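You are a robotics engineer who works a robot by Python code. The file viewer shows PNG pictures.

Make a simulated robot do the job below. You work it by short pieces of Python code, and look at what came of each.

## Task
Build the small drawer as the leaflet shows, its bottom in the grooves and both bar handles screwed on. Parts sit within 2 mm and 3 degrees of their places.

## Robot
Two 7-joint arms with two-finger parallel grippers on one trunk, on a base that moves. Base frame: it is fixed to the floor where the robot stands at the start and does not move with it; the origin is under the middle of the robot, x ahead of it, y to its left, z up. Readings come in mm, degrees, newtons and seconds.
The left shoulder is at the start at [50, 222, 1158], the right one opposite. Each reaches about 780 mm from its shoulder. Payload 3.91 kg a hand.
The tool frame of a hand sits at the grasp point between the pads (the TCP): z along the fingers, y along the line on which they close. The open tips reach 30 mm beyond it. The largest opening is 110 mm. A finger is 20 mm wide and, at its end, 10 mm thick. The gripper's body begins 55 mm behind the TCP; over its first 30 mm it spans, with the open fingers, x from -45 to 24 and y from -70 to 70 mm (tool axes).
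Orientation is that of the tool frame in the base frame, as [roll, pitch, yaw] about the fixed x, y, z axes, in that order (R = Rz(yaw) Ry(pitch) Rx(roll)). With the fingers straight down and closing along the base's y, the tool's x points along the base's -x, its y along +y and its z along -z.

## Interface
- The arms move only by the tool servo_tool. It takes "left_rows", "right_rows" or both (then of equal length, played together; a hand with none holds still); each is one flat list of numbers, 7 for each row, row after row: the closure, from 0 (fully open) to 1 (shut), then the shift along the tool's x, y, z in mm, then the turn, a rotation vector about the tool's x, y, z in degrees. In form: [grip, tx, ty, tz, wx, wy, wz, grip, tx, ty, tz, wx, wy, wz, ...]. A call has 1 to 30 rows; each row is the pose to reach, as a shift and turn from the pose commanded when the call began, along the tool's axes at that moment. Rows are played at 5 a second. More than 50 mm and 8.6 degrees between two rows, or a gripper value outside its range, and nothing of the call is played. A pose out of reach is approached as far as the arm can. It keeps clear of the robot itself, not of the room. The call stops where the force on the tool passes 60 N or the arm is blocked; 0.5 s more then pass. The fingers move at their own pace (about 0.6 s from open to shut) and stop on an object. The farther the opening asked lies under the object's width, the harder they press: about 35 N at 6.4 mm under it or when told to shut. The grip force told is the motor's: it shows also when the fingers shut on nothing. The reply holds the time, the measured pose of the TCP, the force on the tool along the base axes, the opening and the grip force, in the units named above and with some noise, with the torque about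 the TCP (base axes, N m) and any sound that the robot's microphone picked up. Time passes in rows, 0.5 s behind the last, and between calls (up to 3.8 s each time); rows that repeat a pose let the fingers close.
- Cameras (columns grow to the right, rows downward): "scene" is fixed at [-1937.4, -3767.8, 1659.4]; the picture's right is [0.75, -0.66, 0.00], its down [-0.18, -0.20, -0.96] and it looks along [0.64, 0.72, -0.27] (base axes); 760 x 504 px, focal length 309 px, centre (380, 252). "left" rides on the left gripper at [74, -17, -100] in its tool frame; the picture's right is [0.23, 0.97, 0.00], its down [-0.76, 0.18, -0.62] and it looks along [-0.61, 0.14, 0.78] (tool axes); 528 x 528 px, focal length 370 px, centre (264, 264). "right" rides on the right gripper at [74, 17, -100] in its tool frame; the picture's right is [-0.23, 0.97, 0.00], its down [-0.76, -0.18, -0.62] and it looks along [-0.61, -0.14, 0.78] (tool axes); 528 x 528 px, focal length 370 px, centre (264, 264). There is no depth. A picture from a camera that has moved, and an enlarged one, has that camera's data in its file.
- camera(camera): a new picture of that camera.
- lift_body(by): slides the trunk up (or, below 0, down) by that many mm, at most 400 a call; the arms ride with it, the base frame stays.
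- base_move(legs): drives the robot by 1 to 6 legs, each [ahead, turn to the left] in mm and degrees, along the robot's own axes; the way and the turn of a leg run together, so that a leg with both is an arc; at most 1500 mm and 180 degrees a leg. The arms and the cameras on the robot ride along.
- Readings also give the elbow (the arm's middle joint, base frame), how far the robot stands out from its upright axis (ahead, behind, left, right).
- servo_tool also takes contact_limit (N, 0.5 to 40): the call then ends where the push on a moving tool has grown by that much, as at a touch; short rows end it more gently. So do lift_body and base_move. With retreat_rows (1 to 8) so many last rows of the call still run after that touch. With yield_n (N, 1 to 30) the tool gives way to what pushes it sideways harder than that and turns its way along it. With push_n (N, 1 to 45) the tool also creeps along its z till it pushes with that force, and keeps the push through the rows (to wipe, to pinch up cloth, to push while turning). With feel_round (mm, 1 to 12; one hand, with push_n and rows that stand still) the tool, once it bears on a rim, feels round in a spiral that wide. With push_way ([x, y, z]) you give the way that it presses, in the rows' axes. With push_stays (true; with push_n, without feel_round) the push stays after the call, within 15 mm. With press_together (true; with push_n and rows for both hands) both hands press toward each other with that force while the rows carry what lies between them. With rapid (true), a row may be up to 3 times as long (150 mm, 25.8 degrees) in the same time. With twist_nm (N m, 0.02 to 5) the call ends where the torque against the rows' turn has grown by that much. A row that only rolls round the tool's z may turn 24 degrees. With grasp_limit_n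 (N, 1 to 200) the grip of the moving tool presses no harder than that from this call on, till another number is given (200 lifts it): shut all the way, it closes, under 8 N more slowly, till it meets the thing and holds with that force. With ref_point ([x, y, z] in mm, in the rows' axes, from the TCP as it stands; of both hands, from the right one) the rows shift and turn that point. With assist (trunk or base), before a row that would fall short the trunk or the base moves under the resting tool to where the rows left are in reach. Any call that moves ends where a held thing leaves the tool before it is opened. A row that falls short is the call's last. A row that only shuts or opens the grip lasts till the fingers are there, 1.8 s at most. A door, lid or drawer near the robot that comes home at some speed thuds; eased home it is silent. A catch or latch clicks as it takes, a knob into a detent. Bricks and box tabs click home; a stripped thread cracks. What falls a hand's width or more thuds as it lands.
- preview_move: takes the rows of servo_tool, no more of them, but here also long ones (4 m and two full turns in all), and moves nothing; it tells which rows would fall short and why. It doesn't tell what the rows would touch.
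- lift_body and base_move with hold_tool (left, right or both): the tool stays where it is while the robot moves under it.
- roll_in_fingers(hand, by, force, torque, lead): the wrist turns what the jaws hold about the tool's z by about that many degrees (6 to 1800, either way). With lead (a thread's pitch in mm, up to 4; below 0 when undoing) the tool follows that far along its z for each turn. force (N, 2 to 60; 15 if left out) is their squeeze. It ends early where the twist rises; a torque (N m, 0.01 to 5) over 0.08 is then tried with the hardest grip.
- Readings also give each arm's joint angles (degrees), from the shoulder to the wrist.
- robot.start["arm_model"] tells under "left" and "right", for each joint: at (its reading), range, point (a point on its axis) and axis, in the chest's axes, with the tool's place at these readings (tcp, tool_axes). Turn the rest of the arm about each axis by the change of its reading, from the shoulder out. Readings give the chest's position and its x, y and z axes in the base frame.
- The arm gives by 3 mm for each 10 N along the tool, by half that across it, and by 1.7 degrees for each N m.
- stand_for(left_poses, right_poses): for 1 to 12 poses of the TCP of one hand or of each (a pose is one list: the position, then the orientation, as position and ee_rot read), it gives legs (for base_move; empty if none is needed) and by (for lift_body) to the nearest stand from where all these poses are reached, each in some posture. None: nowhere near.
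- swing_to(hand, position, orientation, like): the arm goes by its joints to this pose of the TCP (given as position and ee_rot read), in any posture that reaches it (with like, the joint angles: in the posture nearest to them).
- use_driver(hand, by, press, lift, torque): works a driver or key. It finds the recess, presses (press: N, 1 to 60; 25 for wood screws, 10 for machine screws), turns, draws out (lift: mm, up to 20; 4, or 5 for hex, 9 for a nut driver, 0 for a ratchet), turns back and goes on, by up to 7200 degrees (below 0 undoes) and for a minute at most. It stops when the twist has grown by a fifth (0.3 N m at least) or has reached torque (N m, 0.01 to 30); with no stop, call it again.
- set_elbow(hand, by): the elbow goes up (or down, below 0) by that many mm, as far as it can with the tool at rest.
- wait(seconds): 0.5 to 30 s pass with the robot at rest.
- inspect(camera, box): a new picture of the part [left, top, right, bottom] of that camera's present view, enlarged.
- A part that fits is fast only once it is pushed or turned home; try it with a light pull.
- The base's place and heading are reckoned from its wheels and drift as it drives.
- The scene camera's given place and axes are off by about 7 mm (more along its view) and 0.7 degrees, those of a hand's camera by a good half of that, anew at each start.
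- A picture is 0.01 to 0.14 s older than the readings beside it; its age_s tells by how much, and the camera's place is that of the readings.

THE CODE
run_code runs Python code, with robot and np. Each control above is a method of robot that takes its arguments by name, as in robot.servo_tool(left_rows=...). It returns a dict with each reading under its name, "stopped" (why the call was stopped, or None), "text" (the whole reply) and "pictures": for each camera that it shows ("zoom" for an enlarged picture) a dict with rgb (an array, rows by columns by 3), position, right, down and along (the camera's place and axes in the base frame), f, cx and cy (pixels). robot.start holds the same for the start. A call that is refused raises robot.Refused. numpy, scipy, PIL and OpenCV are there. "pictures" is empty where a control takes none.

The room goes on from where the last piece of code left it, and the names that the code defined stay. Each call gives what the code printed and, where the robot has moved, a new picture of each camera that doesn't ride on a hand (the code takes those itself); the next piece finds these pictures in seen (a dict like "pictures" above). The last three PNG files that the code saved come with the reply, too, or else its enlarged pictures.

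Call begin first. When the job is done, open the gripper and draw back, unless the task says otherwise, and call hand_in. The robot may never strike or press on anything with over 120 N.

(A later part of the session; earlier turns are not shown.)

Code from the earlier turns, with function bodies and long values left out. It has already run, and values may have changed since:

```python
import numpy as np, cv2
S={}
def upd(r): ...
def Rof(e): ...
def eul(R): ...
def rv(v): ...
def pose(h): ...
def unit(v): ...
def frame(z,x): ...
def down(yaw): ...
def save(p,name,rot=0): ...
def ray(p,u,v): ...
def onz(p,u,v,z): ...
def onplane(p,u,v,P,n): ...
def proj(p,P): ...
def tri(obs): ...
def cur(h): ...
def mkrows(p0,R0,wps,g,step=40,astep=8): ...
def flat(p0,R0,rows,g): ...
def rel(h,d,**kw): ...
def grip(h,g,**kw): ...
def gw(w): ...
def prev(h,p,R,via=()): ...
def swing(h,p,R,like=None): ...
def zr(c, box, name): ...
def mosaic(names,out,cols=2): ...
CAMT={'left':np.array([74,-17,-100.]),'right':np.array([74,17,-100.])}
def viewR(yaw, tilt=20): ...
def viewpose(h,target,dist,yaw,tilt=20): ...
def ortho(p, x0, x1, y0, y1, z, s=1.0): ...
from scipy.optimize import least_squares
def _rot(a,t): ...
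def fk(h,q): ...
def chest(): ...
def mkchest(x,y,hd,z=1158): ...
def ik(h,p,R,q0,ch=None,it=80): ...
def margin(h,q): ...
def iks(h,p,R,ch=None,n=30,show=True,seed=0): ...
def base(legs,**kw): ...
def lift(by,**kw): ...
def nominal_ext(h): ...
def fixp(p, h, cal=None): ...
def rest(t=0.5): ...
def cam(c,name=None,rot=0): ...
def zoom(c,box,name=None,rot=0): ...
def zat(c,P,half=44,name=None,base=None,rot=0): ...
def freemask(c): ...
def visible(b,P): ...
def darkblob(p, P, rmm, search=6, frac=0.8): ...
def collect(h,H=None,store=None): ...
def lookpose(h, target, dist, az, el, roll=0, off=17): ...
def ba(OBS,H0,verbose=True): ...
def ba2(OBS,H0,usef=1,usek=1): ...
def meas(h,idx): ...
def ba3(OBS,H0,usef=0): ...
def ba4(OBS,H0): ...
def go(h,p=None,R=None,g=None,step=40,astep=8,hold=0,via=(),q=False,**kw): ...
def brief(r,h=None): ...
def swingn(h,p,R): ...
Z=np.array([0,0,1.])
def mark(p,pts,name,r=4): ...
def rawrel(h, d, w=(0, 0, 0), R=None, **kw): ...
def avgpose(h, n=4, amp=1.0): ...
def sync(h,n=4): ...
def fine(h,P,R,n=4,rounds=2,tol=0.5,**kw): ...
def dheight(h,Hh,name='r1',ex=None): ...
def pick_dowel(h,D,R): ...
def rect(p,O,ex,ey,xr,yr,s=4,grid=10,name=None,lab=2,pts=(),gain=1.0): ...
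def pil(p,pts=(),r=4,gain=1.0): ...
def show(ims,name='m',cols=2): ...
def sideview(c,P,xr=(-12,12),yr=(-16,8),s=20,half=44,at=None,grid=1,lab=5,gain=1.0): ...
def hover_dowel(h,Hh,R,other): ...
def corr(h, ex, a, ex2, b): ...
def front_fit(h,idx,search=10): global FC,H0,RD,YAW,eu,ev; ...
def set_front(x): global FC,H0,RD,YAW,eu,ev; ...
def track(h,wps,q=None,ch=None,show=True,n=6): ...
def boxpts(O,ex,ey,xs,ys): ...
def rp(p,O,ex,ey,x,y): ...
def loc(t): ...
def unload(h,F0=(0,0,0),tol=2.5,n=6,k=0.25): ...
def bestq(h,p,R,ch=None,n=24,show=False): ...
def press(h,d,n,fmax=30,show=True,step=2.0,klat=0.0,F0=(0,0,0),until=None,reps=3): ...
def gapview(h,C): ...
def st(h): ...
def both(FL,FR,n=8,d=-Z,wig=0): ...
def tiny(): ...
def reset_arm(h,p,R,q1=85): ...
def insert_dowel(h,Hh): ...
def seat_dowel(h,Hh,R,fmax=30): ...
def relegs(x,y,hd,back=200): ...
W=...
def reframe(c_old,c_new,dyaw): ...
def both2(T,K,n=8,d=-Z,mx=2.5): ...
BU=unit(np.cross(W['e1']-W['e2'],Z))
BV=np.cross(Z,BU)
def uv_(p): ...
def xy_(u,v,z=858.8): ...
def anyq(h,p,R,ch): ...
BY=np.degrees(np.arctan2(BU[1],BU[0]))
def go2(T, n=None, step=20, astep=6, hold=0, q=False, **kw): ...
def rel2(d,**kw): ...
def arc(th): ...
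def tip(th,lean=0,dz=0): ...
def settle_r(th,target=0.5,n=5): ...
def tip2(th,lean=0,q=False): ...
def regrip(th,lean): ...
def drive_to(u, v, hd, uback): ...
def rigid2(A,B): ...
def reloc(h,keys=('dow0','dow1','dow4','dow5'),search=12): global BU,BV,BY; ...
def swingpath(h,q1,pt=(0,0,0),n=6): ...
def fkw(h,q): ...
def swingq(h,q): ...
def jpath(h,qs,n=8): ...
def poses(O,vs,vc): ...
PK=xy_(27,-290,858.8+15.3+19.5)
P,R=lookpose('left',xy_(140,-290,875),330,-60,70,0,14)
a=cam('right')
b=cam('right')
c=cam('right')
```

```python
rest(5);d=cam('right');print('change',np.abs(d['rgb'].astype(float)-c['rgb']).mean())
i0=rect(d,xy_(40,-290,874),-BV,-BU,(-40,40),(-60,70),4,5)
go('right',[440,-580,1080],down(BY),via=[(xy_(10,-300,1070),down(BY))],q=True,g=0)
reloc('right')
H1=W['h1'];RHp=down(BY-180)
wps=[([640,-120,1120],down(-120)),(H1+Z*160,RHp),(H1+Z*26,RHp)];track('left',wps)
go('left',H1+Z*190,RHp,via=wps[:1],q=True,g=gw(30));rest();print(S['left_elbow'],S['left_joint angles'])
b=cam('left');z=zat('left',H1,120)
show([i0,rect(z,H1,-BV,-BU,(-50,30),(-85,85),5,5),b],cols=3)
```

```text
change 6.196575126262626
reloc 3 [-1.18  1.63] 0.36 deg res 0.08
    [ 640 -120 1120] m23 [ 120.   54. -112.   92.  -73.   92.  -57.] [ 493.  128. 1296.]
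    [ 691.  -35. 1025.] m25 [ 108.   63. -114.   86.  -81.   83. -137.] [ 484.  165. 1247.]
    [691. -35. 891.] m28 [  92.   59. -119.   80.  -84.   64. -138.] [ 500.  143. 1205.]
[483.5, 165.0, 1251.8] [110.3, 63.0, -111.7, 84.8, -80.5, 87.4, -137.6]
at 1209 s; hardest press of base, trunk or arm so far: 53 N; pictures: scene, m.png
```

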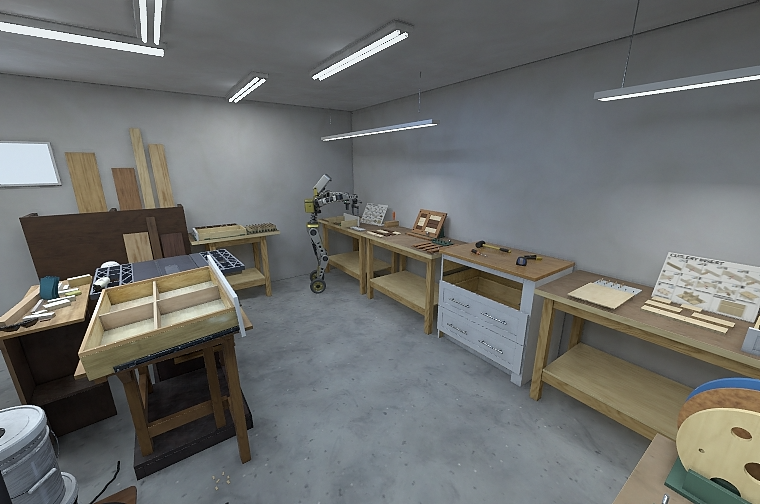

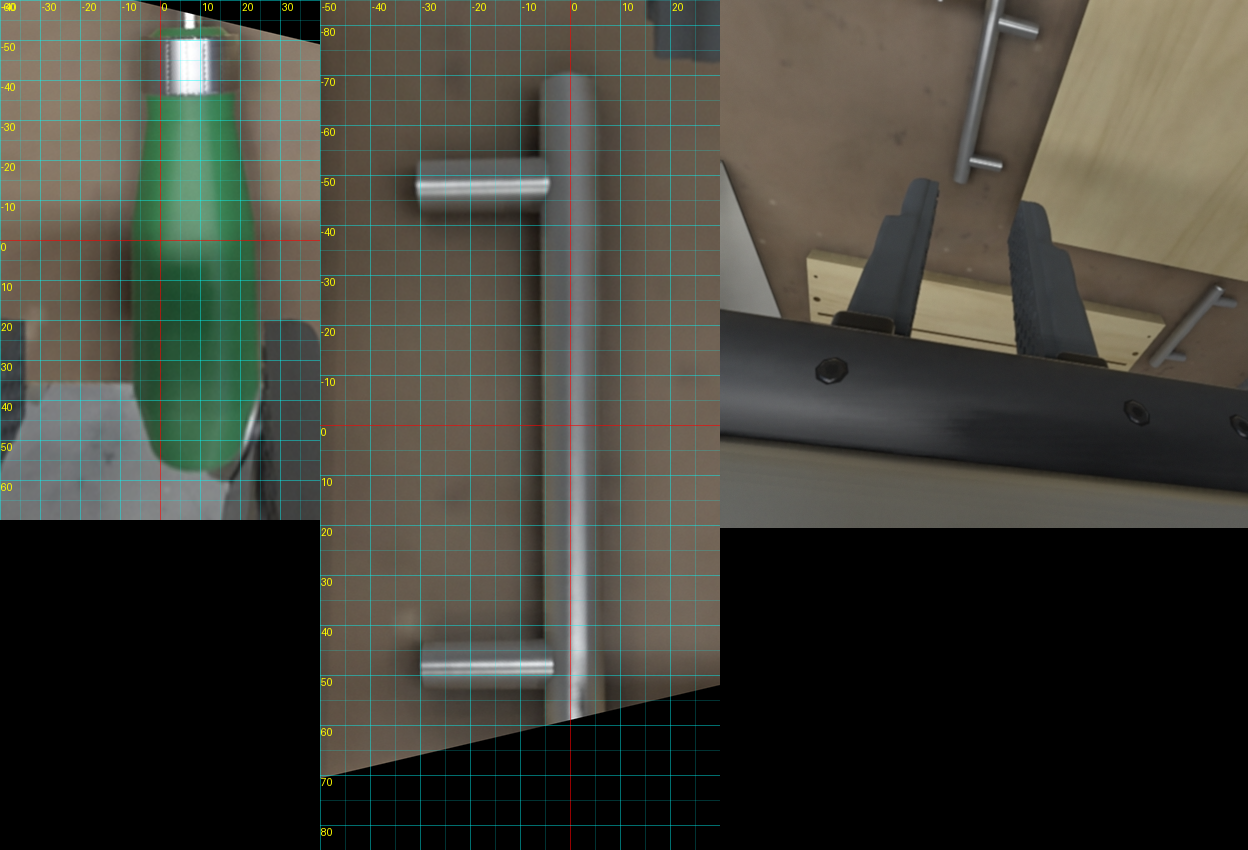

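```python
def pick_handle(HB,yaw,hover=60):
    R=down(yaw)
    go('left',HB+Z*hover,R,g=gw(28),q=True,step=25)
    fine('left',HB+Z*48,R,n=3)
    r=go('left',HB+Z*24,R,step=4,contact_limit=4,q=True);print('tip z',pose('left')[0][2]-31.5,r['left_force'])
    rel('left',[0,0,1.5],q=True)
    r=grip('left',1.0,hold=3); assert 10<r['left_gripper_width']<12.5
    rel('left',[0,0,12],step=4,hold=2,q=True);r=rest(1.5);brief(r,'left'); assert r['left_grasp_force']>30
def put_handle(HB,yaw):
    R=down(yaw)
    go('left',HB+Z*36,R,step=20,q=True)
    r=go('left',HB+Z*21,R,step=2,contact_limit=3)
    grip('left',gw(26),q=True);rel('left',[0,0,40],q=True,step=15)
HB=H1-BV*0.3+BU*0.1
go('left',H1+Z*190,down(BY+0.5),via=[(H1+Z*190,down(BY-90))],q=True)
pick_handle(HB,BY+0.5)
HQ=xy_(310,-170,864.8)
track('left',[(HB+Z*60+BU*40,down(BY)),(xy_(320,-100,925),down(BY+45)),(HQ+Z*50,down(BY+90))])
go('left',HQ+Z*50,down(BY+90),via=[(HB+Z*50+BU*40,down(BY)),(xy_(320,-100,915),down(BY+45))],q=True,step=20,astep=6)
put_handle(HQ,BY+90);W['h1']=HQ
go('left',HQ+Z*190,down(BY+90),q=True)
go('left',HQ+Z*190,down(BY-90),via=[(HQ+Z*190,down(BY))],q=True);rest()
b=cam('left');z=zat('left',HQ,120)
show([rect(z,HQ,-BV,-BU,(-85,85),(-30,50),5,5),b],cols=1)
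```

```text
fine left last err [ 0.88  0.14 -0.57] 0.35 deg
tip z 858.3 [0.8, 0.0, 2.8]
L [689.7, -34.2, 889.9] [179.9, -0.1, -4.6] F [-0.1, -0.1, 1.6] T [-0.01, -0.01, 0.01] w 10.7 g 35.6
L [691.5, -33.8, 901.7] [179.8, 0.0, -4.7] F [-0.4, -0.3, -1.1] T [0.0, 0.0, 0.01] w 10.7 g 35.1
    [731. -38. 925.] m26 [  96.   53. -121.   69.  -77.   68.   35.] [ 512.  118. 1221.]
    [ 723. -128.  925.] m25 [  96.   41. -122.   66.  -74.   67.   88.] [ 530.   58. 1224.]
    [ 707. -197.  915.] m23 [  95.   31. -124.   62.  -70.   65.  139.] [ 535.    4. 1221.]
L [705.9, -197.0, 889.7] [179.9, -0.1, 85.4] F [-0.2, -0.3, 0.5] T [0.01, 0.02, -0.04] w 10.7 g 35.2
   >> stopped in row 8 (left hand): the force on the tool changed by as much as was asked; the commanded pose now lies on the row's line, as far along as the tool got
at 1246 s; hardest press of base, trunk or arm so far: 53 N; pictures: scene, m.png
```

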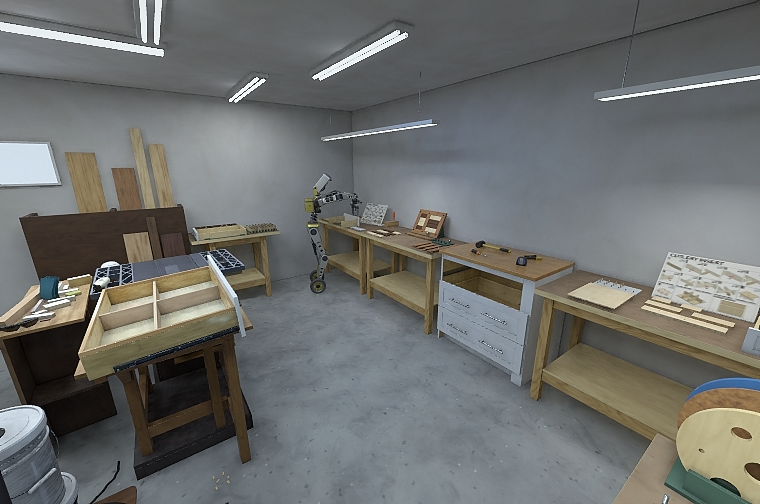

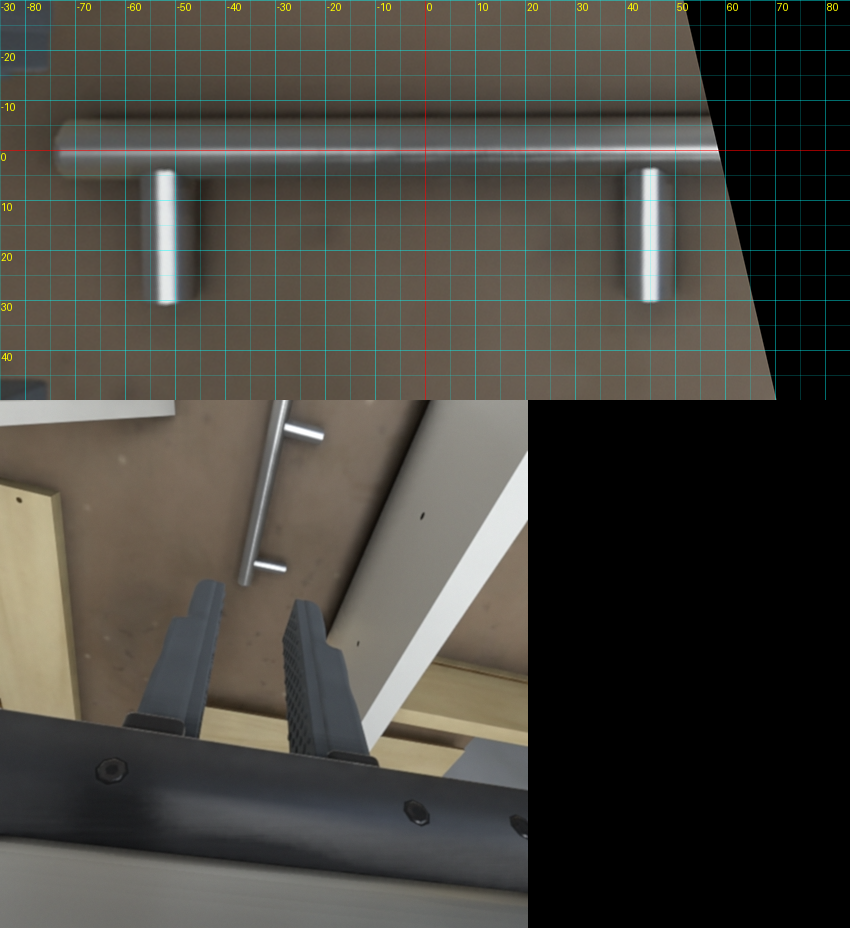

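```python
HB=HQ+BV*3.3+BU*0.7
pick_handle(HB,BY-90+0.2)
O=xy_(198,-238,924.8);W['O']=O
RHd=down(BY-90)
HA=O+BU*62-BV*92+Z*(85+25)
go('left',HA,RHd,via=[(HB+Z*100,RHd)],q=True,step=20);print(S['left_joint angles'])
def campose(h,c,d,up,off=14):
    # camera at c, direction d appears 'off' deg from the tool z; up = where the tool's x points
    R=frame(d,up)@rv([0,off,0]); return np.array(c,float)-R@CAMT[h],R
Pv,Rv=campose('right',O-BV*92-BU*290+Z*40,BU,-Z,20);print(Pv,uv_(Pv))
for m,q,el in iks('right',Pv,Rv,show=False,n=40)[:8]: print(round(m),q.round(0),el.round(0))
print(S['right_joint angles']);tiny()
```

```text
fine left last err [ 0.42  0.8  -1.2 ] 0.36 deg
tip z 858.1 [0.3, 2.2, 2.1]
L [707.1, -193.9, 890.8] [-179.9, 0.0, -94.7] F [-0.4, 0.1, -0.5] T [0.0, -0.02, 0.0] w 11.1 g 35.1
L [707.7, -193.3, 901.3] [-179.9, 0.0, -94.7] F [-0.3, 1.0, -1.2] T [0.01, -0.01, -0.02] w 11.1 g 34.7
[98.3, 11.7, -104.7, 53.8, -75.8, 84.4, -26.8]
[ 409.96 -348.47 1000.14] [  27.28 -347.  ]
7 [ -8.   7. -43. 137. -23. -59.  20.] [  -5. -400.  914.]
7 [ 14.  24. -62. 137. -25. -71.  48.] [  51. -522.  943.]
7 [ 53.  32. -96. 137. -20. -85.  82.] [ 154. -610. 1048.]
7 [ 55.  31. -98. 137. -19. -85.  84.] [ 160. -613. 1057.]
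7 [  88.   19. -127.  137.   -7.  -93.  116.] [ 250. -594. 1188.]
7 [  -3.   13.  -47.  137.  156.   62. -152.] [   7. -436.  916.]
7 [  20.   27.  -67.  137.  155.   73. -126.] [  67. -543.  956.]
7 [  66.   29. -108.  137.  -16.  -88.   93.] [ 189. -617. 1095.]
[109.5, 38.6, -107.5, 86.8, -74.7, 86.0, 23.3]
at 1265 s; hardest press of base, trunk or arm so far: 53 N; pictures: scene, n.png
```

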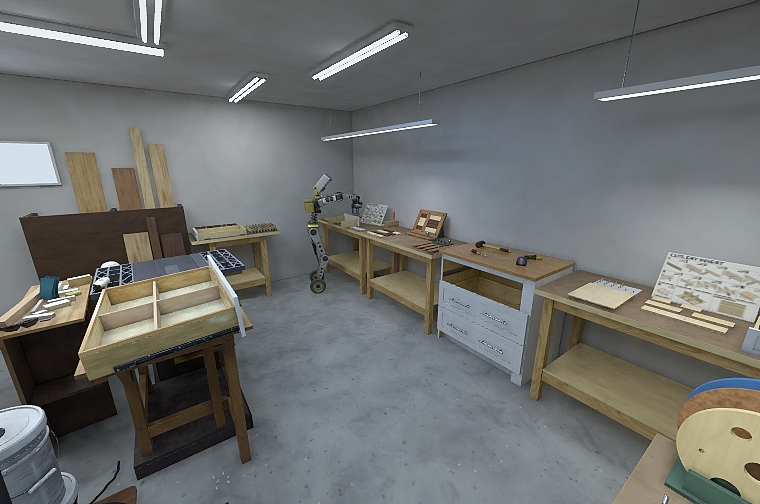

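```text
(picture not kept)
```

```python
def showj(h,qs,pt=(0,0,0),n=5):
    q0=S[h+'_joint angles']
    for q in qs:
        swingpath(h,np.array(q,float),pt,n);S[h+'_joint angles']=list(q)
    S[h+'_joint angles']=q0
Pv,Rv=campose('right',O-BV*92-BU*255+Z*45,BU,-Z,20)
q2,ok,el=ik('right',Pv+Z*20-BV*60,Rv,[53,32,-96,130,-20,-80,80]);print(q2,ok)
qa=[75,50,-80,100,-55,30,30];qb=[55,45,-85,112,-35,-40,55]
showj('right',[qa,qb,q2],(74,17,-100));tiny()
```

```text
[ 59.24  42.65 -89.5  135.5   -8.62 -71.6   81.06] True
   tcp [ 439. -581. 1081.] pt [ 511. -605. 1181.] el [ 160. -650. 1286.]
   tcp [ 464. -528. 1057.] pt [ 517. -582. 1157.] el [ 154. -660. 1251.]
   tcp [ 484. -486. 1055.] pt [ 517. -570. 1142.] el [ 144. -667. 1218.]
   tcp [ 501. -463. 1069.] pt [ 511. -571. 1132.] el [ 129. -672. 1187.]
   tcp [ 514. -464. 1090.] pt [ 498. -584. 1123.] el [ 110. -674. 1160.]
   tcp [ 514. -464. 1090.] pt [ 498. -584. 1123.] el [ 110. -674. 1160.]
   tcp [ 529. -450. 1085.] pt [ 490. -570. 1084.] el [ 112. -670. 1141.]
   tcp [ 536. -450. 1072.] pt [ 474. -555. 1042.] el [ 111. -665. 1121.]
   tcp [ 535. -460. 1049.] pt [ 449. -537.  998.] el [ 109. -658. 1102.]
   tcp [ 520. -476. 1014.] pt [ 417. -517.  957.] el [ 106. -651. 1083.]
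   tcp [ 520. -476. 1014.] pt [ 417. -517.  957.] el [ 106. -651. 1083.]
   tcp [ 507. -459. 1024.] pt [ 399. -480.  962.] el [ 110. -650. 1085.]
   tcp [ 489. -442. 1028.] pt [ 377. -445.  970.] el [ 114. -650. 1087.]
   tcp [ 466. -426. 1028.] pt [ 352. -413.  979.] el [ 119. -649. 1089.]
   tcp [ 440. -411. 1025.] pt [ 322. -384.  990.] el [ 123. -649. 1091.]
at 1265 s; hardest press of base, trunk or arm so far: 53 N; pictures: n.png
```

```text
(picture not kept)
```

```python
qa=[85,55,-82,108,-55,30,30];qb=[68,50,-85,122,-35,-35,55]
showj('right',[qa,qb,q2],(74,17,-100),4)
wps=jpath('right',[qa,qb,q2],4)
r=prev('right',*wps[-1],via=wps[:-1])
assert 'short' not in r['text'] and min(p[2] for p,_ in wps)>1020
go('right',*wps[-1],via=wps[:-1],g=gw(10),q=True);print(S['right_joint angles'])
go('right',Pv,Rv,g=0,q=True);rest();print(S['right_joint angles'],S['right_elbow'])
b=cam('right');show([b])
```

```text
tcp [ 439. -581. 1081.] pt [ 511. -605. 1181.] el [ 160. -650. 1286.]
   tcp [ 465. -514. 1074.] pt [ 510. -575. 1174.] el [ 142. -665. 1252.]
   tcp [ 482. -469. 1105.] pt [ 497. -565. 1184.] el [ 118. -676. 1222.]
   tcp [ 488. -456. 1156.] pt [ 474. -573. 1199.] el [  90. -683. 1197.]
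   tcp [ 488. -456. 1156.] pt [ 474. -573. 1199.] el [  90. -683. 1197.]
   tcp [ 503. -432. 1164.] pt [ 469. -553. 1160.] el [  97. -680. 1177.]
   tcp [ 510. -432. 1161.] pt [ 453. -533. 1114.] el [ 101. -676. 1156.]
   tcp [ 508. -449. 1139.] pt [ 426. -511. 1066.] el [ 103. -671. 1134.]
   tcp [ 508. -449. 1139.] pt [ 426. -511. 1066.] el [ 103. -671. 1134.]
   tcp [ 495. -438. 1107.] pt [ 398. -468. 1032.] el [ 111. -664. 1120.]
   tcp [ 473. -425. 1068.] pt [ 363. -424. 1006.] el [ 118. -657. 1106.]
   tcp [ 440. -411. 1025.] pt [ 322. -384.  990.] el [ 123. -649. 1091.]
every row is in reach
[47.3, 41.2, -77.3, 135.7, -8.8, -71.0, 71.0]
[44.0, 28.9, -82.0, 131.4, -16.8, -78.4, 70.8] [139.4, -589.8, 1018.6]
at 1274 s; hardest press of base, trunk or arm so far: 53 N; pictures: scene, m.png
```

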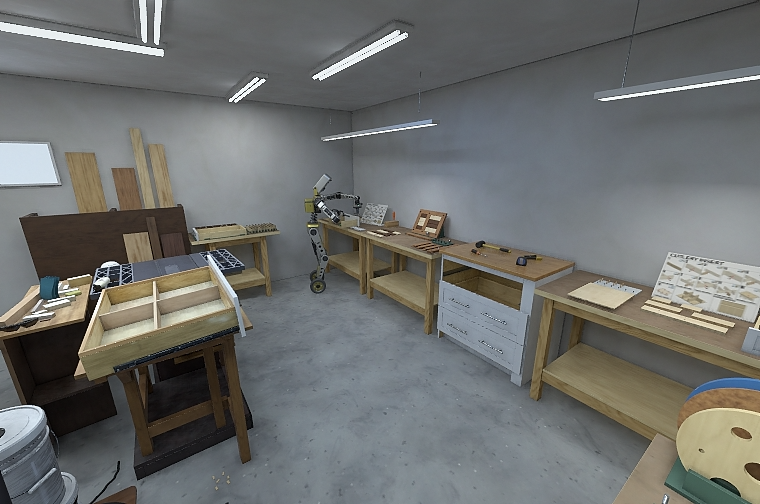

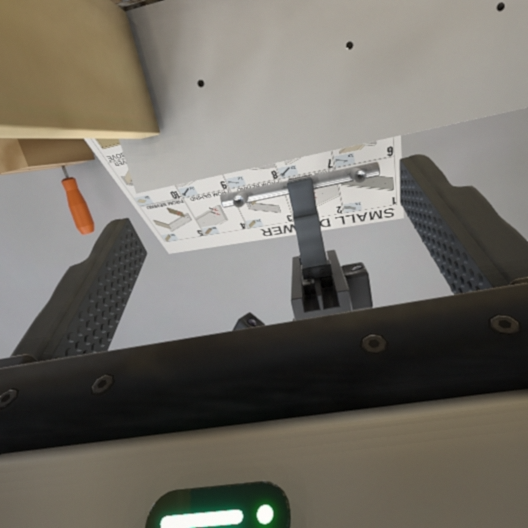

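```python
HV=np.array([-140,-44,44,140.]);FY=BY
def fax(): R=rv([0,0,FY]); return R[:,0],R[:,1]
def frame_fit(h,idx=(0,1,2,3),search=8,setit=True,face=0):
    global O,FY
    rest();b=cam(h);obs=[];a,l=fax()
    for i in idx:
        P=O+l*HV[i]+a*face
        if not visible(b,P): continue
        z=zat(h,P,base=b);d=darkblob(z,P,2.3,search=search)
        if d: obs.append((i,z,d[0],d[1]))
    def res(x):
        R=rv([0,0,x[3]]);out=[]
        for i,z,u,v in obs:
            P=x[:3]+R[:,1]*HV[i]+R[:,0]*face; out+=list((proj(z,P)-[u,v])*((P-z['position'])@z['along'])/z['f']/0.03)
        return np.r_[out,(x[2]-924.8)/0.7,(x[3]-FY)/2,(x[:2]-O[:2])/20]
    s=least_squares(res,np.r_[O,FY]);sd=np.sqrt(np.diag(np.linalg.inv(s.jac.T@s.jac)))
    print('frame',len(obs),'holes',s.x,'sd',sd,'uv',uv_(s.x[:3]),'res',np.abs(res(s.x)[:2*len(obs)]).max().round(1))
    if setit: O=s.x[:3].copy();FY=s.x[3]
    return s.x
x=frame_fit('right');a,l=fax()
pL,RL=pose('left');ims=[];ZP=[]
for s_ in (-48,48):
    P=pL+RL[:,2]*26+l*s_-a*31;z=zat('right',P);ZP.append(z)
    ims.append(rect(z,P,-l,-Z,(-12,12),(-12,12),24,1,lab=2))
print('left tcp in frame',np.array([a,l,Z])@(pL-O))
show(ims)
```

```text
frame 2 holes [ 590.24 -258.3   925.5    -6.51] sd [0.23 0.02 0.03 0.13] uv [ 199.1  -241.61] res 0.1
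left tcp in frame [ 61.31 -87.82 108.7 ]
at 1275 s; hardest press of base, trunk or arm so far: 53 N; pictures: scene, m.png
```

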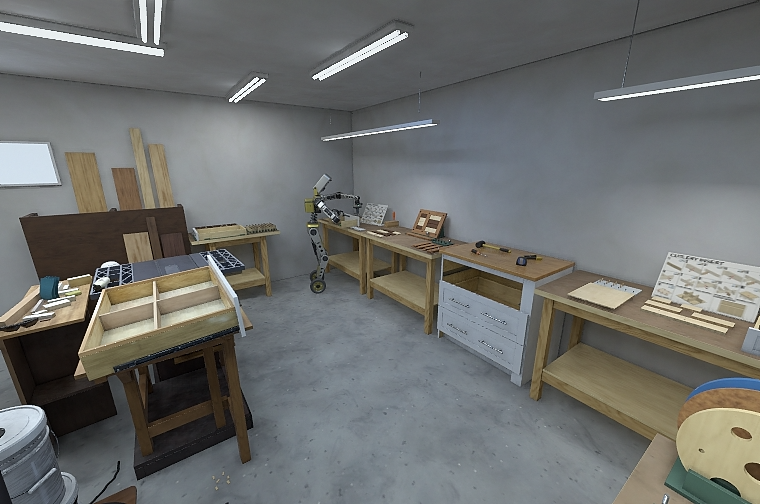

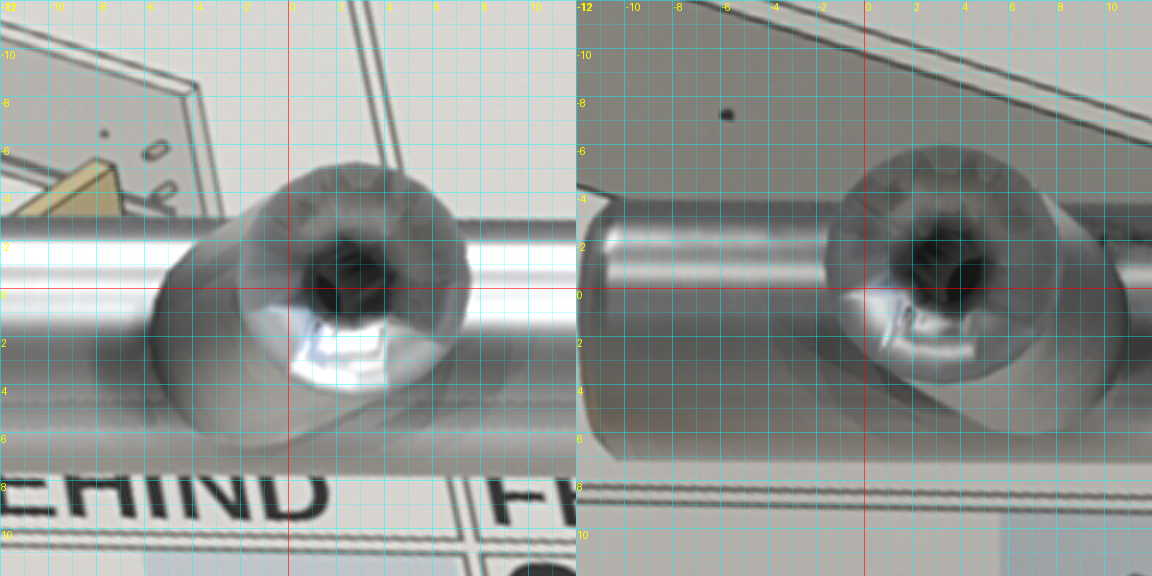

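```python
def post_pts(ZP,pL,RL,xy):
    rays=[]
    for z,s_,(x_,y_) in zip(ZP,(-48,48),xy):
        P=pL+RL[:,2]*26+l*s_-a*31-l*x_-Z*y_; rays.append((z['position'],P-z['position']))
    o=rays[0][0];k=96/np.linalg.norm(rays[0][1]-rays[1][1]);k=1+(k-1)*0.7
    return [o+d*k for _,d in rays]
p1,p2=post_pts(ZP,pL,RL,[(2.75,-0.45),(3.25,-1.0)])
Mf=np.array([a,l,Z]);print(Mf@(p1-O),Mf@(p2-O))
pm=(p1+p2)/2
bar=-RL[:,0]; dyaw=FY+90-np.degrees(np.arctan2(bar[1],bar[0]));droll=-np.degrees((p2-p1)[2]/96);print(dyaw,droll)
dR=rv(Z*dyaw)@rv(a*droll)@rv(l*1.8)
pc,Rc=cur('left'); 
HT=RL.T@(pm-pL);print('post middle in tool',HT)
tgt=O-l*92+a*(18+5)
Rn=dR@Rc; pn=pc+(tgt-pm)+(RL@HT-dR@RL@HT)
go('left',pn+Z*80+a*4,Rn,q=True);go('left',pn+a*4,Rn,step=10,contact_limit=3);go('left',pn,Rn,q=True);rest()
b=cam('left');z=zat('left',O-l*140+a*21,60)
show([b,pil(z,[O-l*140+a*18,O-l*140+a*23])])
```

```text
[  31.42 -138.73   83.29] [ 31.42 -42.88  83.84]
-1.8066003652309348 -0.32945627598887495
post middle in tool [ 2.04 30.01 25.08]
L [638.6, -352.5, 949.9] [178.3, -0.3, -96.9] F [0.3, -0.3, -1.5] T [0.03, 0.02, -0.01] w 11.1 g 34.8
at 1280 s; hardest press of base, trunk or arm so far: 53 N; pictures: scene, m.png
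```

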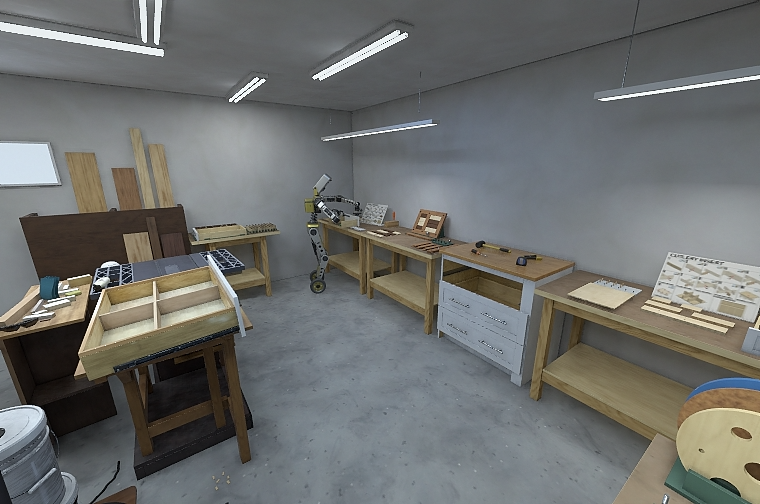

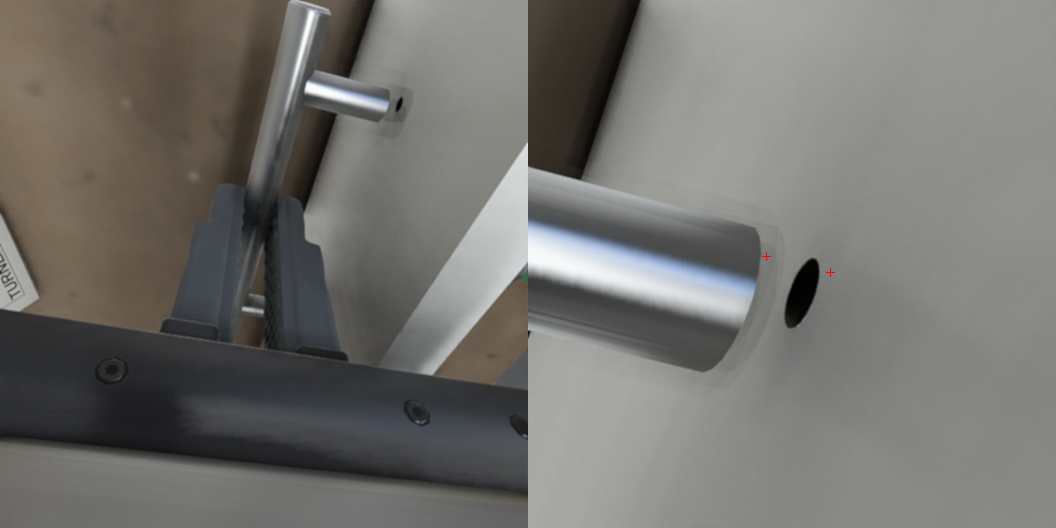

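```python
rel('left',-l*1.5+a*-4,q=True,step=2,contact_limit=3)
def sight(i,dist=190,tol=1.5):
    H=O+l*HV[i]
    P,R=campose('right',H-a*dist,a,-Z,14)
    # the true camera place differs a little from the nominal one
    go('right',P,R,q=True)
    for k in range(3):
        rest();b=cam('right');e=H-b['position'];e=e-a*(e@a)
        if np.linalg.norm(e)<tol: break
        rel('right',e,q=True)
    z=zat('right',H,44,base=b);d=darkblob(z,H,2.3);Hc=onplane(z,d[0],d[1],H,a) if d else H
    v=unit(Hc-z['position']);print('hole',i,'seen at',Mf@(Hc-H),'view slope',Mf@v*100)
    return rect(z,Hc,-l,-Z,(-4,4),(-4,4),60,1,lab=1,gain=2.5)
ims=[sight(1),sight(0)]
z=zat('left',O-l*140+a*21,60);show(ims+[z],cols=3);print(S['right_joint angles'])
```

```text
hole 1 seen at [-0.   -0.15 -0.44] view slope [100.     0.01   0.49]
hole 0 seen at [-0.   -0.49  0.8 ] view slope [100.    -0.33  -0.26]
[44.8, 33.4, -81.7, 117.1, -24.6, -60.9, 80.9]
at 1287 s; hardest press of base, trunk or arm so far: 53 N; pictures: scene, m.png
```

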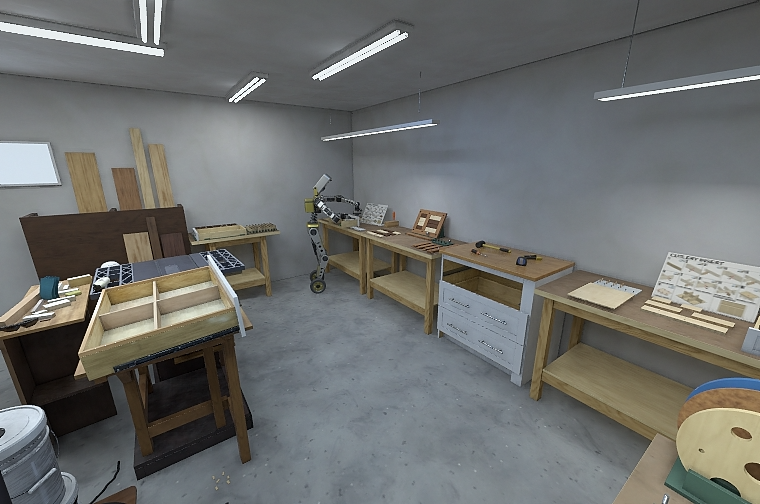

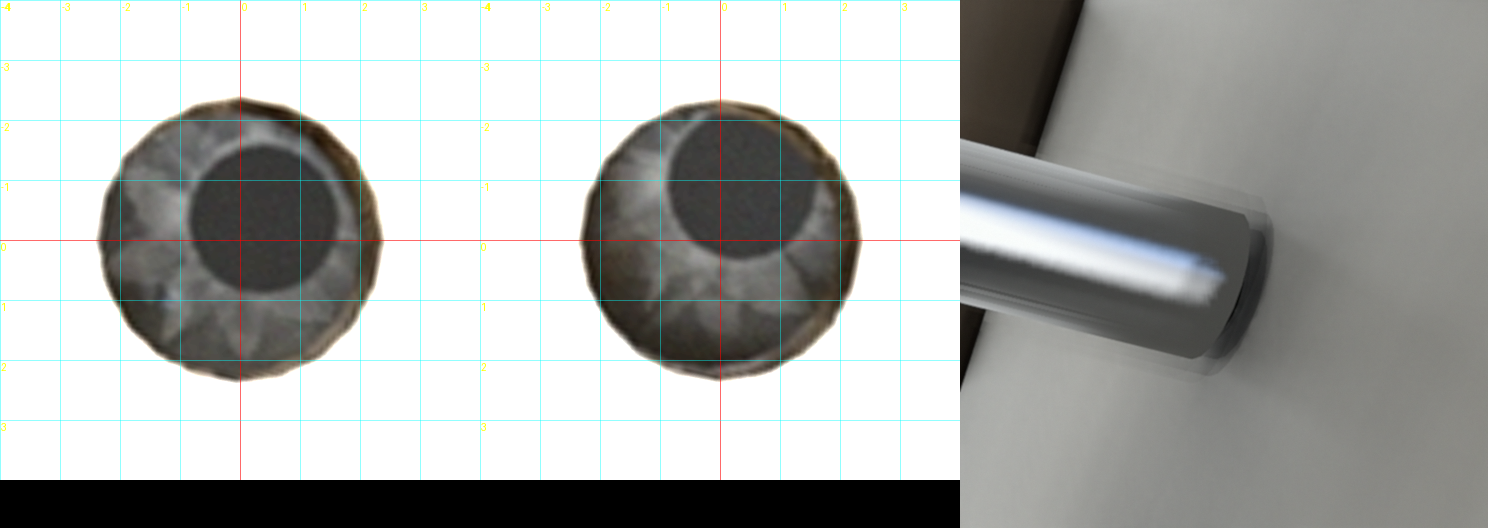

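```python
def trim(d,w=(0,0,0)):
    # shift the posts' middle by d and turn about it by w (base axes)
    pc,Rc=cur('left');dR=rv(w);m=Rc@HT
    return go('left',pc+np.array(d)+m-dR@m,dR@Rc,q=True,hold=1)
trim(l*0.5-Z*0.8+a*-0.6,a*0.35)
ims=[sight(0),sight(1)]
z=zat('left',O-l*140+a*21,60);show(ims+[z],cols=3);brief(rest(1),'left')
```

```text
hole 0 seen at [0.   0.06 0.74] view slope [100.    -0.47   0.63]
hole 1 seen at [-0.    0.05  1.2 ] view slope [100.     0.41   0.1 ]
L [631.7, -353.1, 949.7] [178.6, 0.2, -96.9] F [-0.3, -0.3, -0.9] T [-0.01, -0.05, -0.01] w 11.1 g 35.2
at 1294 s; hardest press of base, trunk or arm so far: 53 N; pictures: scene, m.png
```

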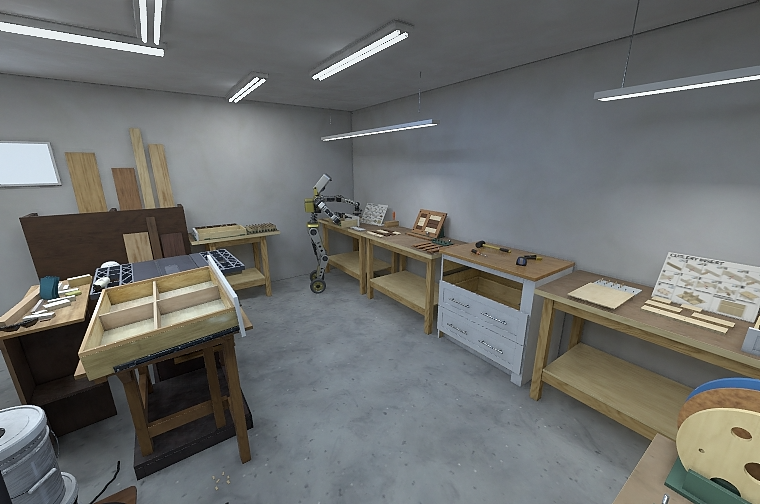

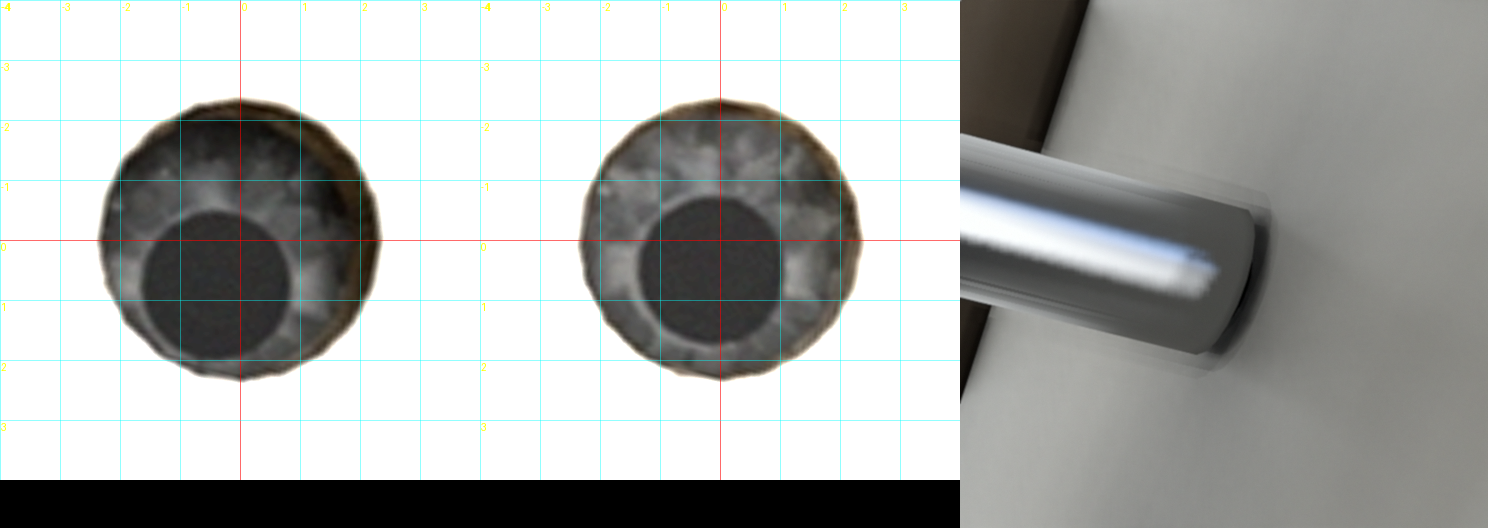

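```python
trim(Z*0.4-l*0.15+a*-0.4)
GP=np.array([2,0,25.5])
RP=frame(BU-Z,-BU-Z)
def scrpose(k,back=0,up=0):
    Hc=W[k]-Z*1.3; return Hc-RP@GP-RP[:,2]*back+Z*up
p0,R0=cur('right')
wps=[(p0-a*30+Z*50,R0),(scrpose('scr5',40,110),RP),(scrpose('scr5',25,10),RP)]
ok,_=track('right',wps+[(scrpose('scr5'),RP)]);assert ok
go('right',*wps[-1],via=wps[:-1],g=gw(24),q=True)
fine('right',scrpose('scr5',20,0),RP,n=3);rest();print(S['right_joint angles'],S['right_elbow'])
b=cam('right');z=zat('right',W['scr5']-Z*6,50)
show([rect(z,W['scr5'],-BV,-Z,(-16,16),(-8,22),18,1,lab=5),b])
```

```text
[ 478. -311. 1024.] m21 [ 45.  18. -83. 123. -24. -80.  72.] [ 181. -548. 1007.]
    [ 391. -511. 1043.] m5 [ 56.  62. -61. 137.  44. -70.  51.] [  34. -678. 1133.]
    [ 401. -511.  932.] m11 [ 43.  58. -69. 127.  24. -57.  54.] [  29. -662. 1089.]
    [ 419. -513.  905.] m24 [ 41.  54. -71. 120.  21. -54.  53.] [  42. -654. 1073.]
fine right last err [-0.29 -1.    0.61] 0.25 deg
[40.9, 56.7, -69.1, 124.7, 22.3, -55.1, 53.4] [29.8, -657.3, 1079.6]
at 1306 s; hardest press of base, trunk or arm so far: 53 N; pictures: scene, m.png
```

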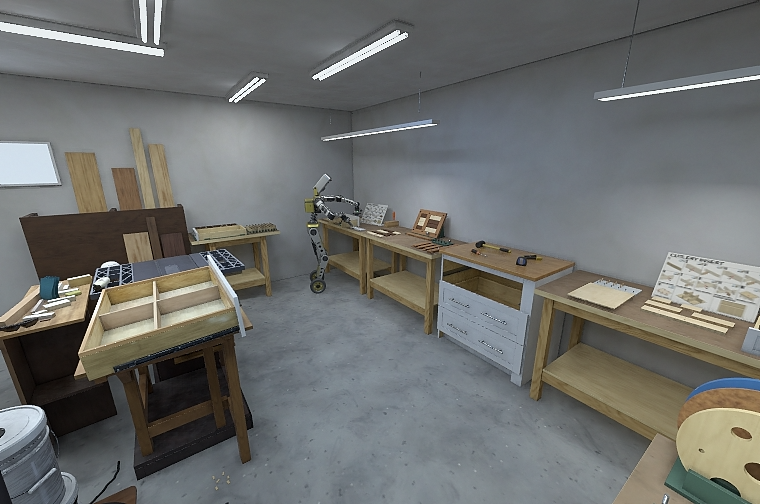

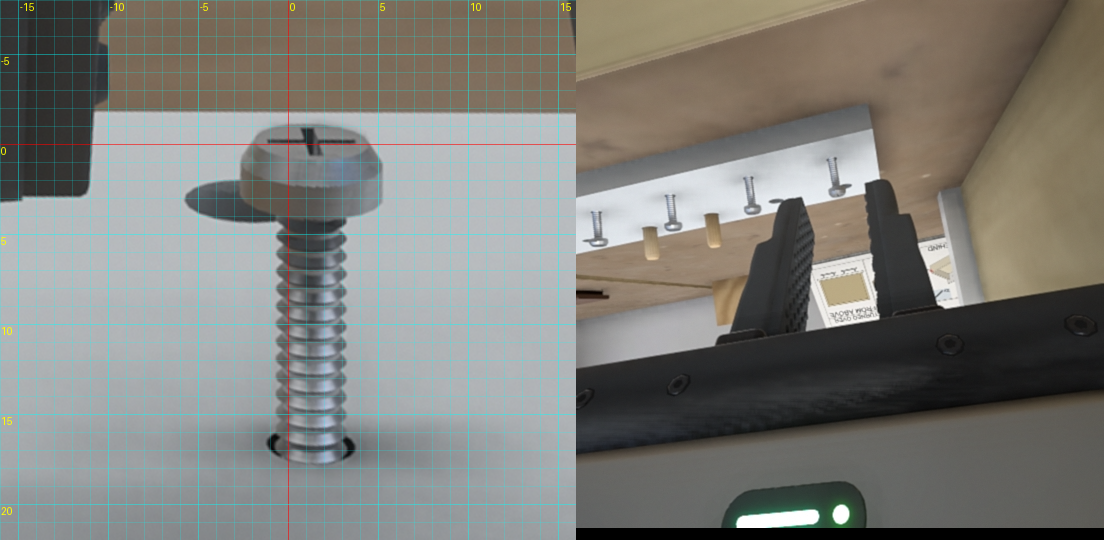

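```python
def take_screw(k,dv):
    W[k]=W[k]+BV*dv
    go('right',scrpose(k,20),RP,q=True)
    r=go('right',scrpose(k),RP,step=5,contact_limit=4)
    r=grip('right',1.0,hold=3)
    r=rel('right',[0,0,16],step=3,hold=1)
    r=rel('right',[0,0,25],step=10,hold=1);rest()
    p,R=pose('right');Hc=p+R@GP
    b=cam('right');z=zat('right',Hc-Z*12,60)
    return [rect(z,Hc,-BV,-Z,(-16,16),(-8,30),15,1,lab=5),b]
show(take_screw('scr5',-1.1))
```

```text
R [419.8, -514.2, 904.3] [-179.4, 44.6, 175.7] F [-0.4, -0.2, 0.1] T [0.01, 0.01, 0.03] w 24.0 g 0.0
R [419.8, -514.4, 904.3] [-179.4, 44.6, 175.7] F [-0.7, -1.0, 0.6] T [-0.02, 0.0, -0.03] w 6.7 g 34.9
R [419.9, -512.6, 920.6] [-179.4, 44.6, 175.7] F [-0.1, 0.6, 0.5] T [-0.01, 0.01, -0.02] w 6.7 g 34.5
R [419.3, -513.8, 945.5] [-179.4, 44.6, 175.7] F [-0.5, -1.0, -0.8] T [-0.02, -0.05, 0.0] w 6.7 g 34.8
at 1312 s; hardest press of base, trunk or arm so far: 53 N; pictures: scene, m.png
```

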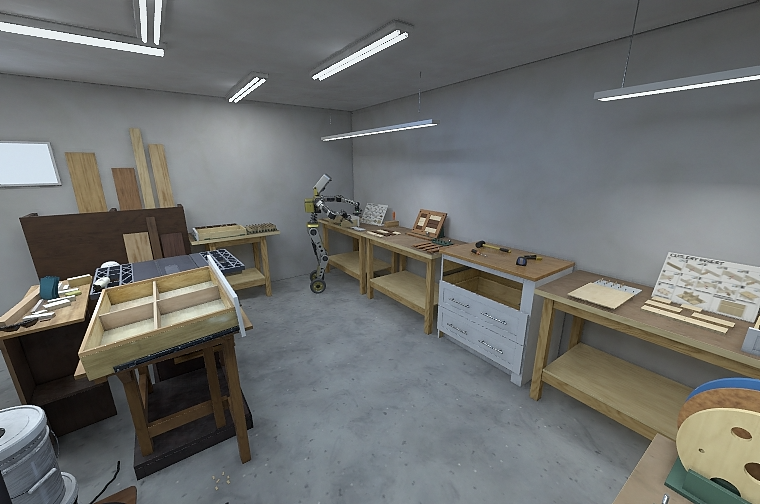

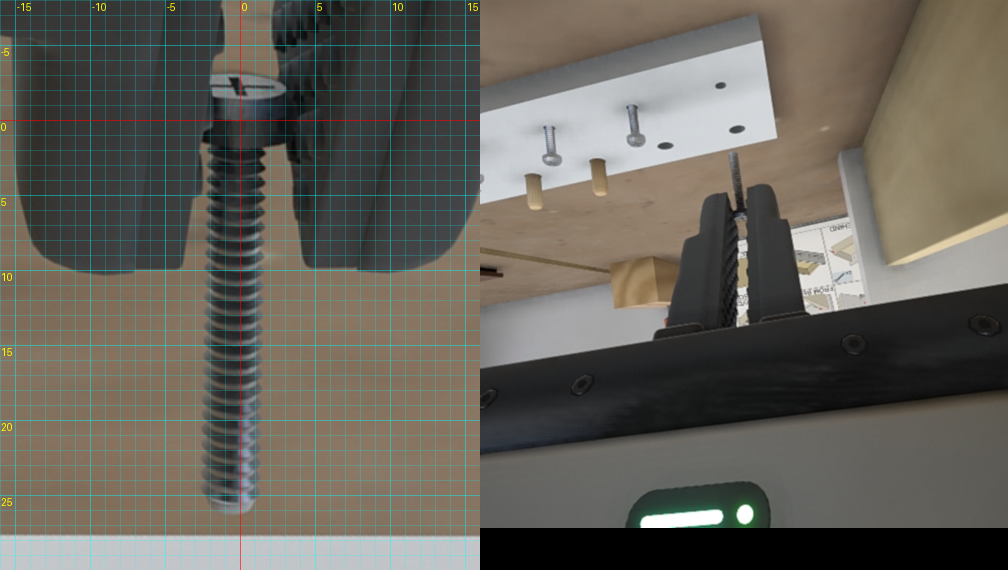

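```python
s45=np.array([1,0,1])/np.sqrt(2)
TIP=GP+s45*25.6+[0,0.7,0]
RI=frame(a-Z,a+Z)
def inspose(i,gap,R=None):
    R=RI if R is None else R
    return O+l*HV[i]-a*gap-R@TIP
p0,R0=cur('right')
mid=xy_(90,-400,1040)
wps=[(p0+Z*70,R0),(mid,RP@rv([0,0,-90])),(inspose(1,70)+Z*40,RI),(inspose(1,25),RI)]
ok,_=track('right',wps+[(inspose(1,-16),RI)]);assert ok
r=prev('right',inspose(1,-16),RI,via=wps)
go('right',*wps[-1],via=wps[:-1],q=True,step=30,astep=7)
fine('right',inspose(1,6),RI,n=3);rest()
def insview(i):
    H=O+l*HV[i];z=zat('right',H-a*6,50);p,R=pose('right')
    return [pil(z,[H,p+R@TIP,p+R@GP]),rect(z,H,-l,-a,(-8,8),(-4,20),22,1,lab=2),rect(z,H,-l,-Z,(-8,8),(-12,12),22,1,lab=2)]
show(insview(1),cols=3);brief(S|{'text':''})
```

```text
[ 419. -514. 1016.] m14 [ 53.  57. -63. 130.  40. -67.  49.] [  53. -671. 1112.]
    [ 468. -407. 1040.] m14 [ 78.  35. -85. 125.  38. -77. -19.] [ 184. -641. 1158.]
    [ 471. -288.  982.] m19 [  93.    6. -112.  117.   36.  -76.  -75.] [ 291. -539. 1219.]
    [ 516. -293.  942.] m26 [  88.    3. -115.  104.   33.  -68.  -78.] [ 297. -527. 1194.]
    [ 556. -298.  942.] m24 [  88.    1. -114.   95.   36.  -62.  -83.] [ 302. -517. 1194.]
every row is in reach
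fine right last err [ 0.55 -0.13  0.62] 0.17 deg
L [631.8, -353.5, 951.2] [178.6, 0.2, -96.9] F [0.1, 0.4, -0.6] T [-0.04, 0.02, -0.02] w 11.1 g 34.3
R [533.8, -295.1, 942.1] [179.8, -45.3, -6.4] F [-0.3, 0.1, 0.1] T [-0.01, -0.01, -0.04] w 6.7 g 34.5
   >> None
at 1329 s; hardest press of base, trunk or arm so far: 53 N; pictures: scene, m.png
```

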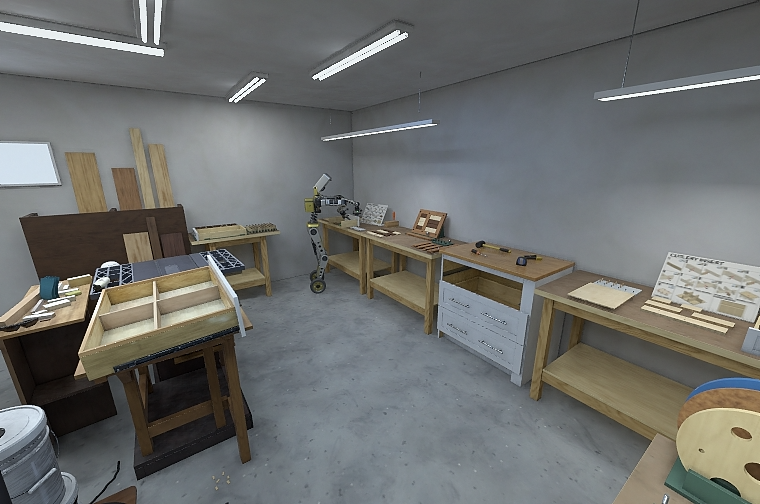

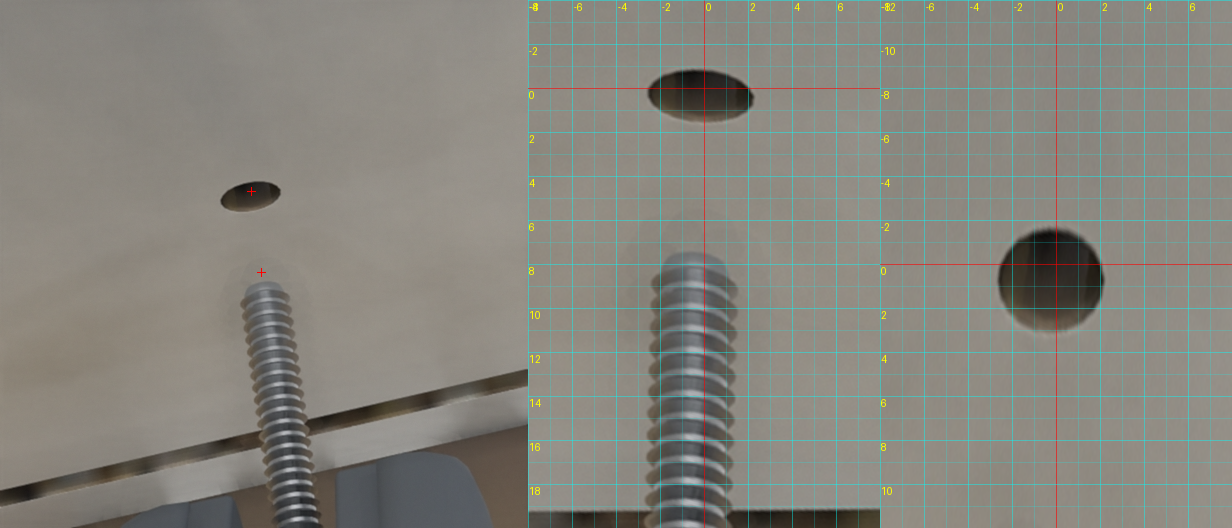

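```python
p,R=pose('right');Hc=p+R@GP;sv=R@s45
b=cam('right');z=zat('right',Hc+sv*12,60)
c=cam('left')
show([rect(z,Hc,-R[:,1],sv,(-16,16),(-8,30),15,1,lab=5),b,pil(c,[p+R@TIP,Hc])],cols=3)
```

```text
at 1329 s; hardest press of base, trunk or arm so far: 53 N; pictures: m.png
```

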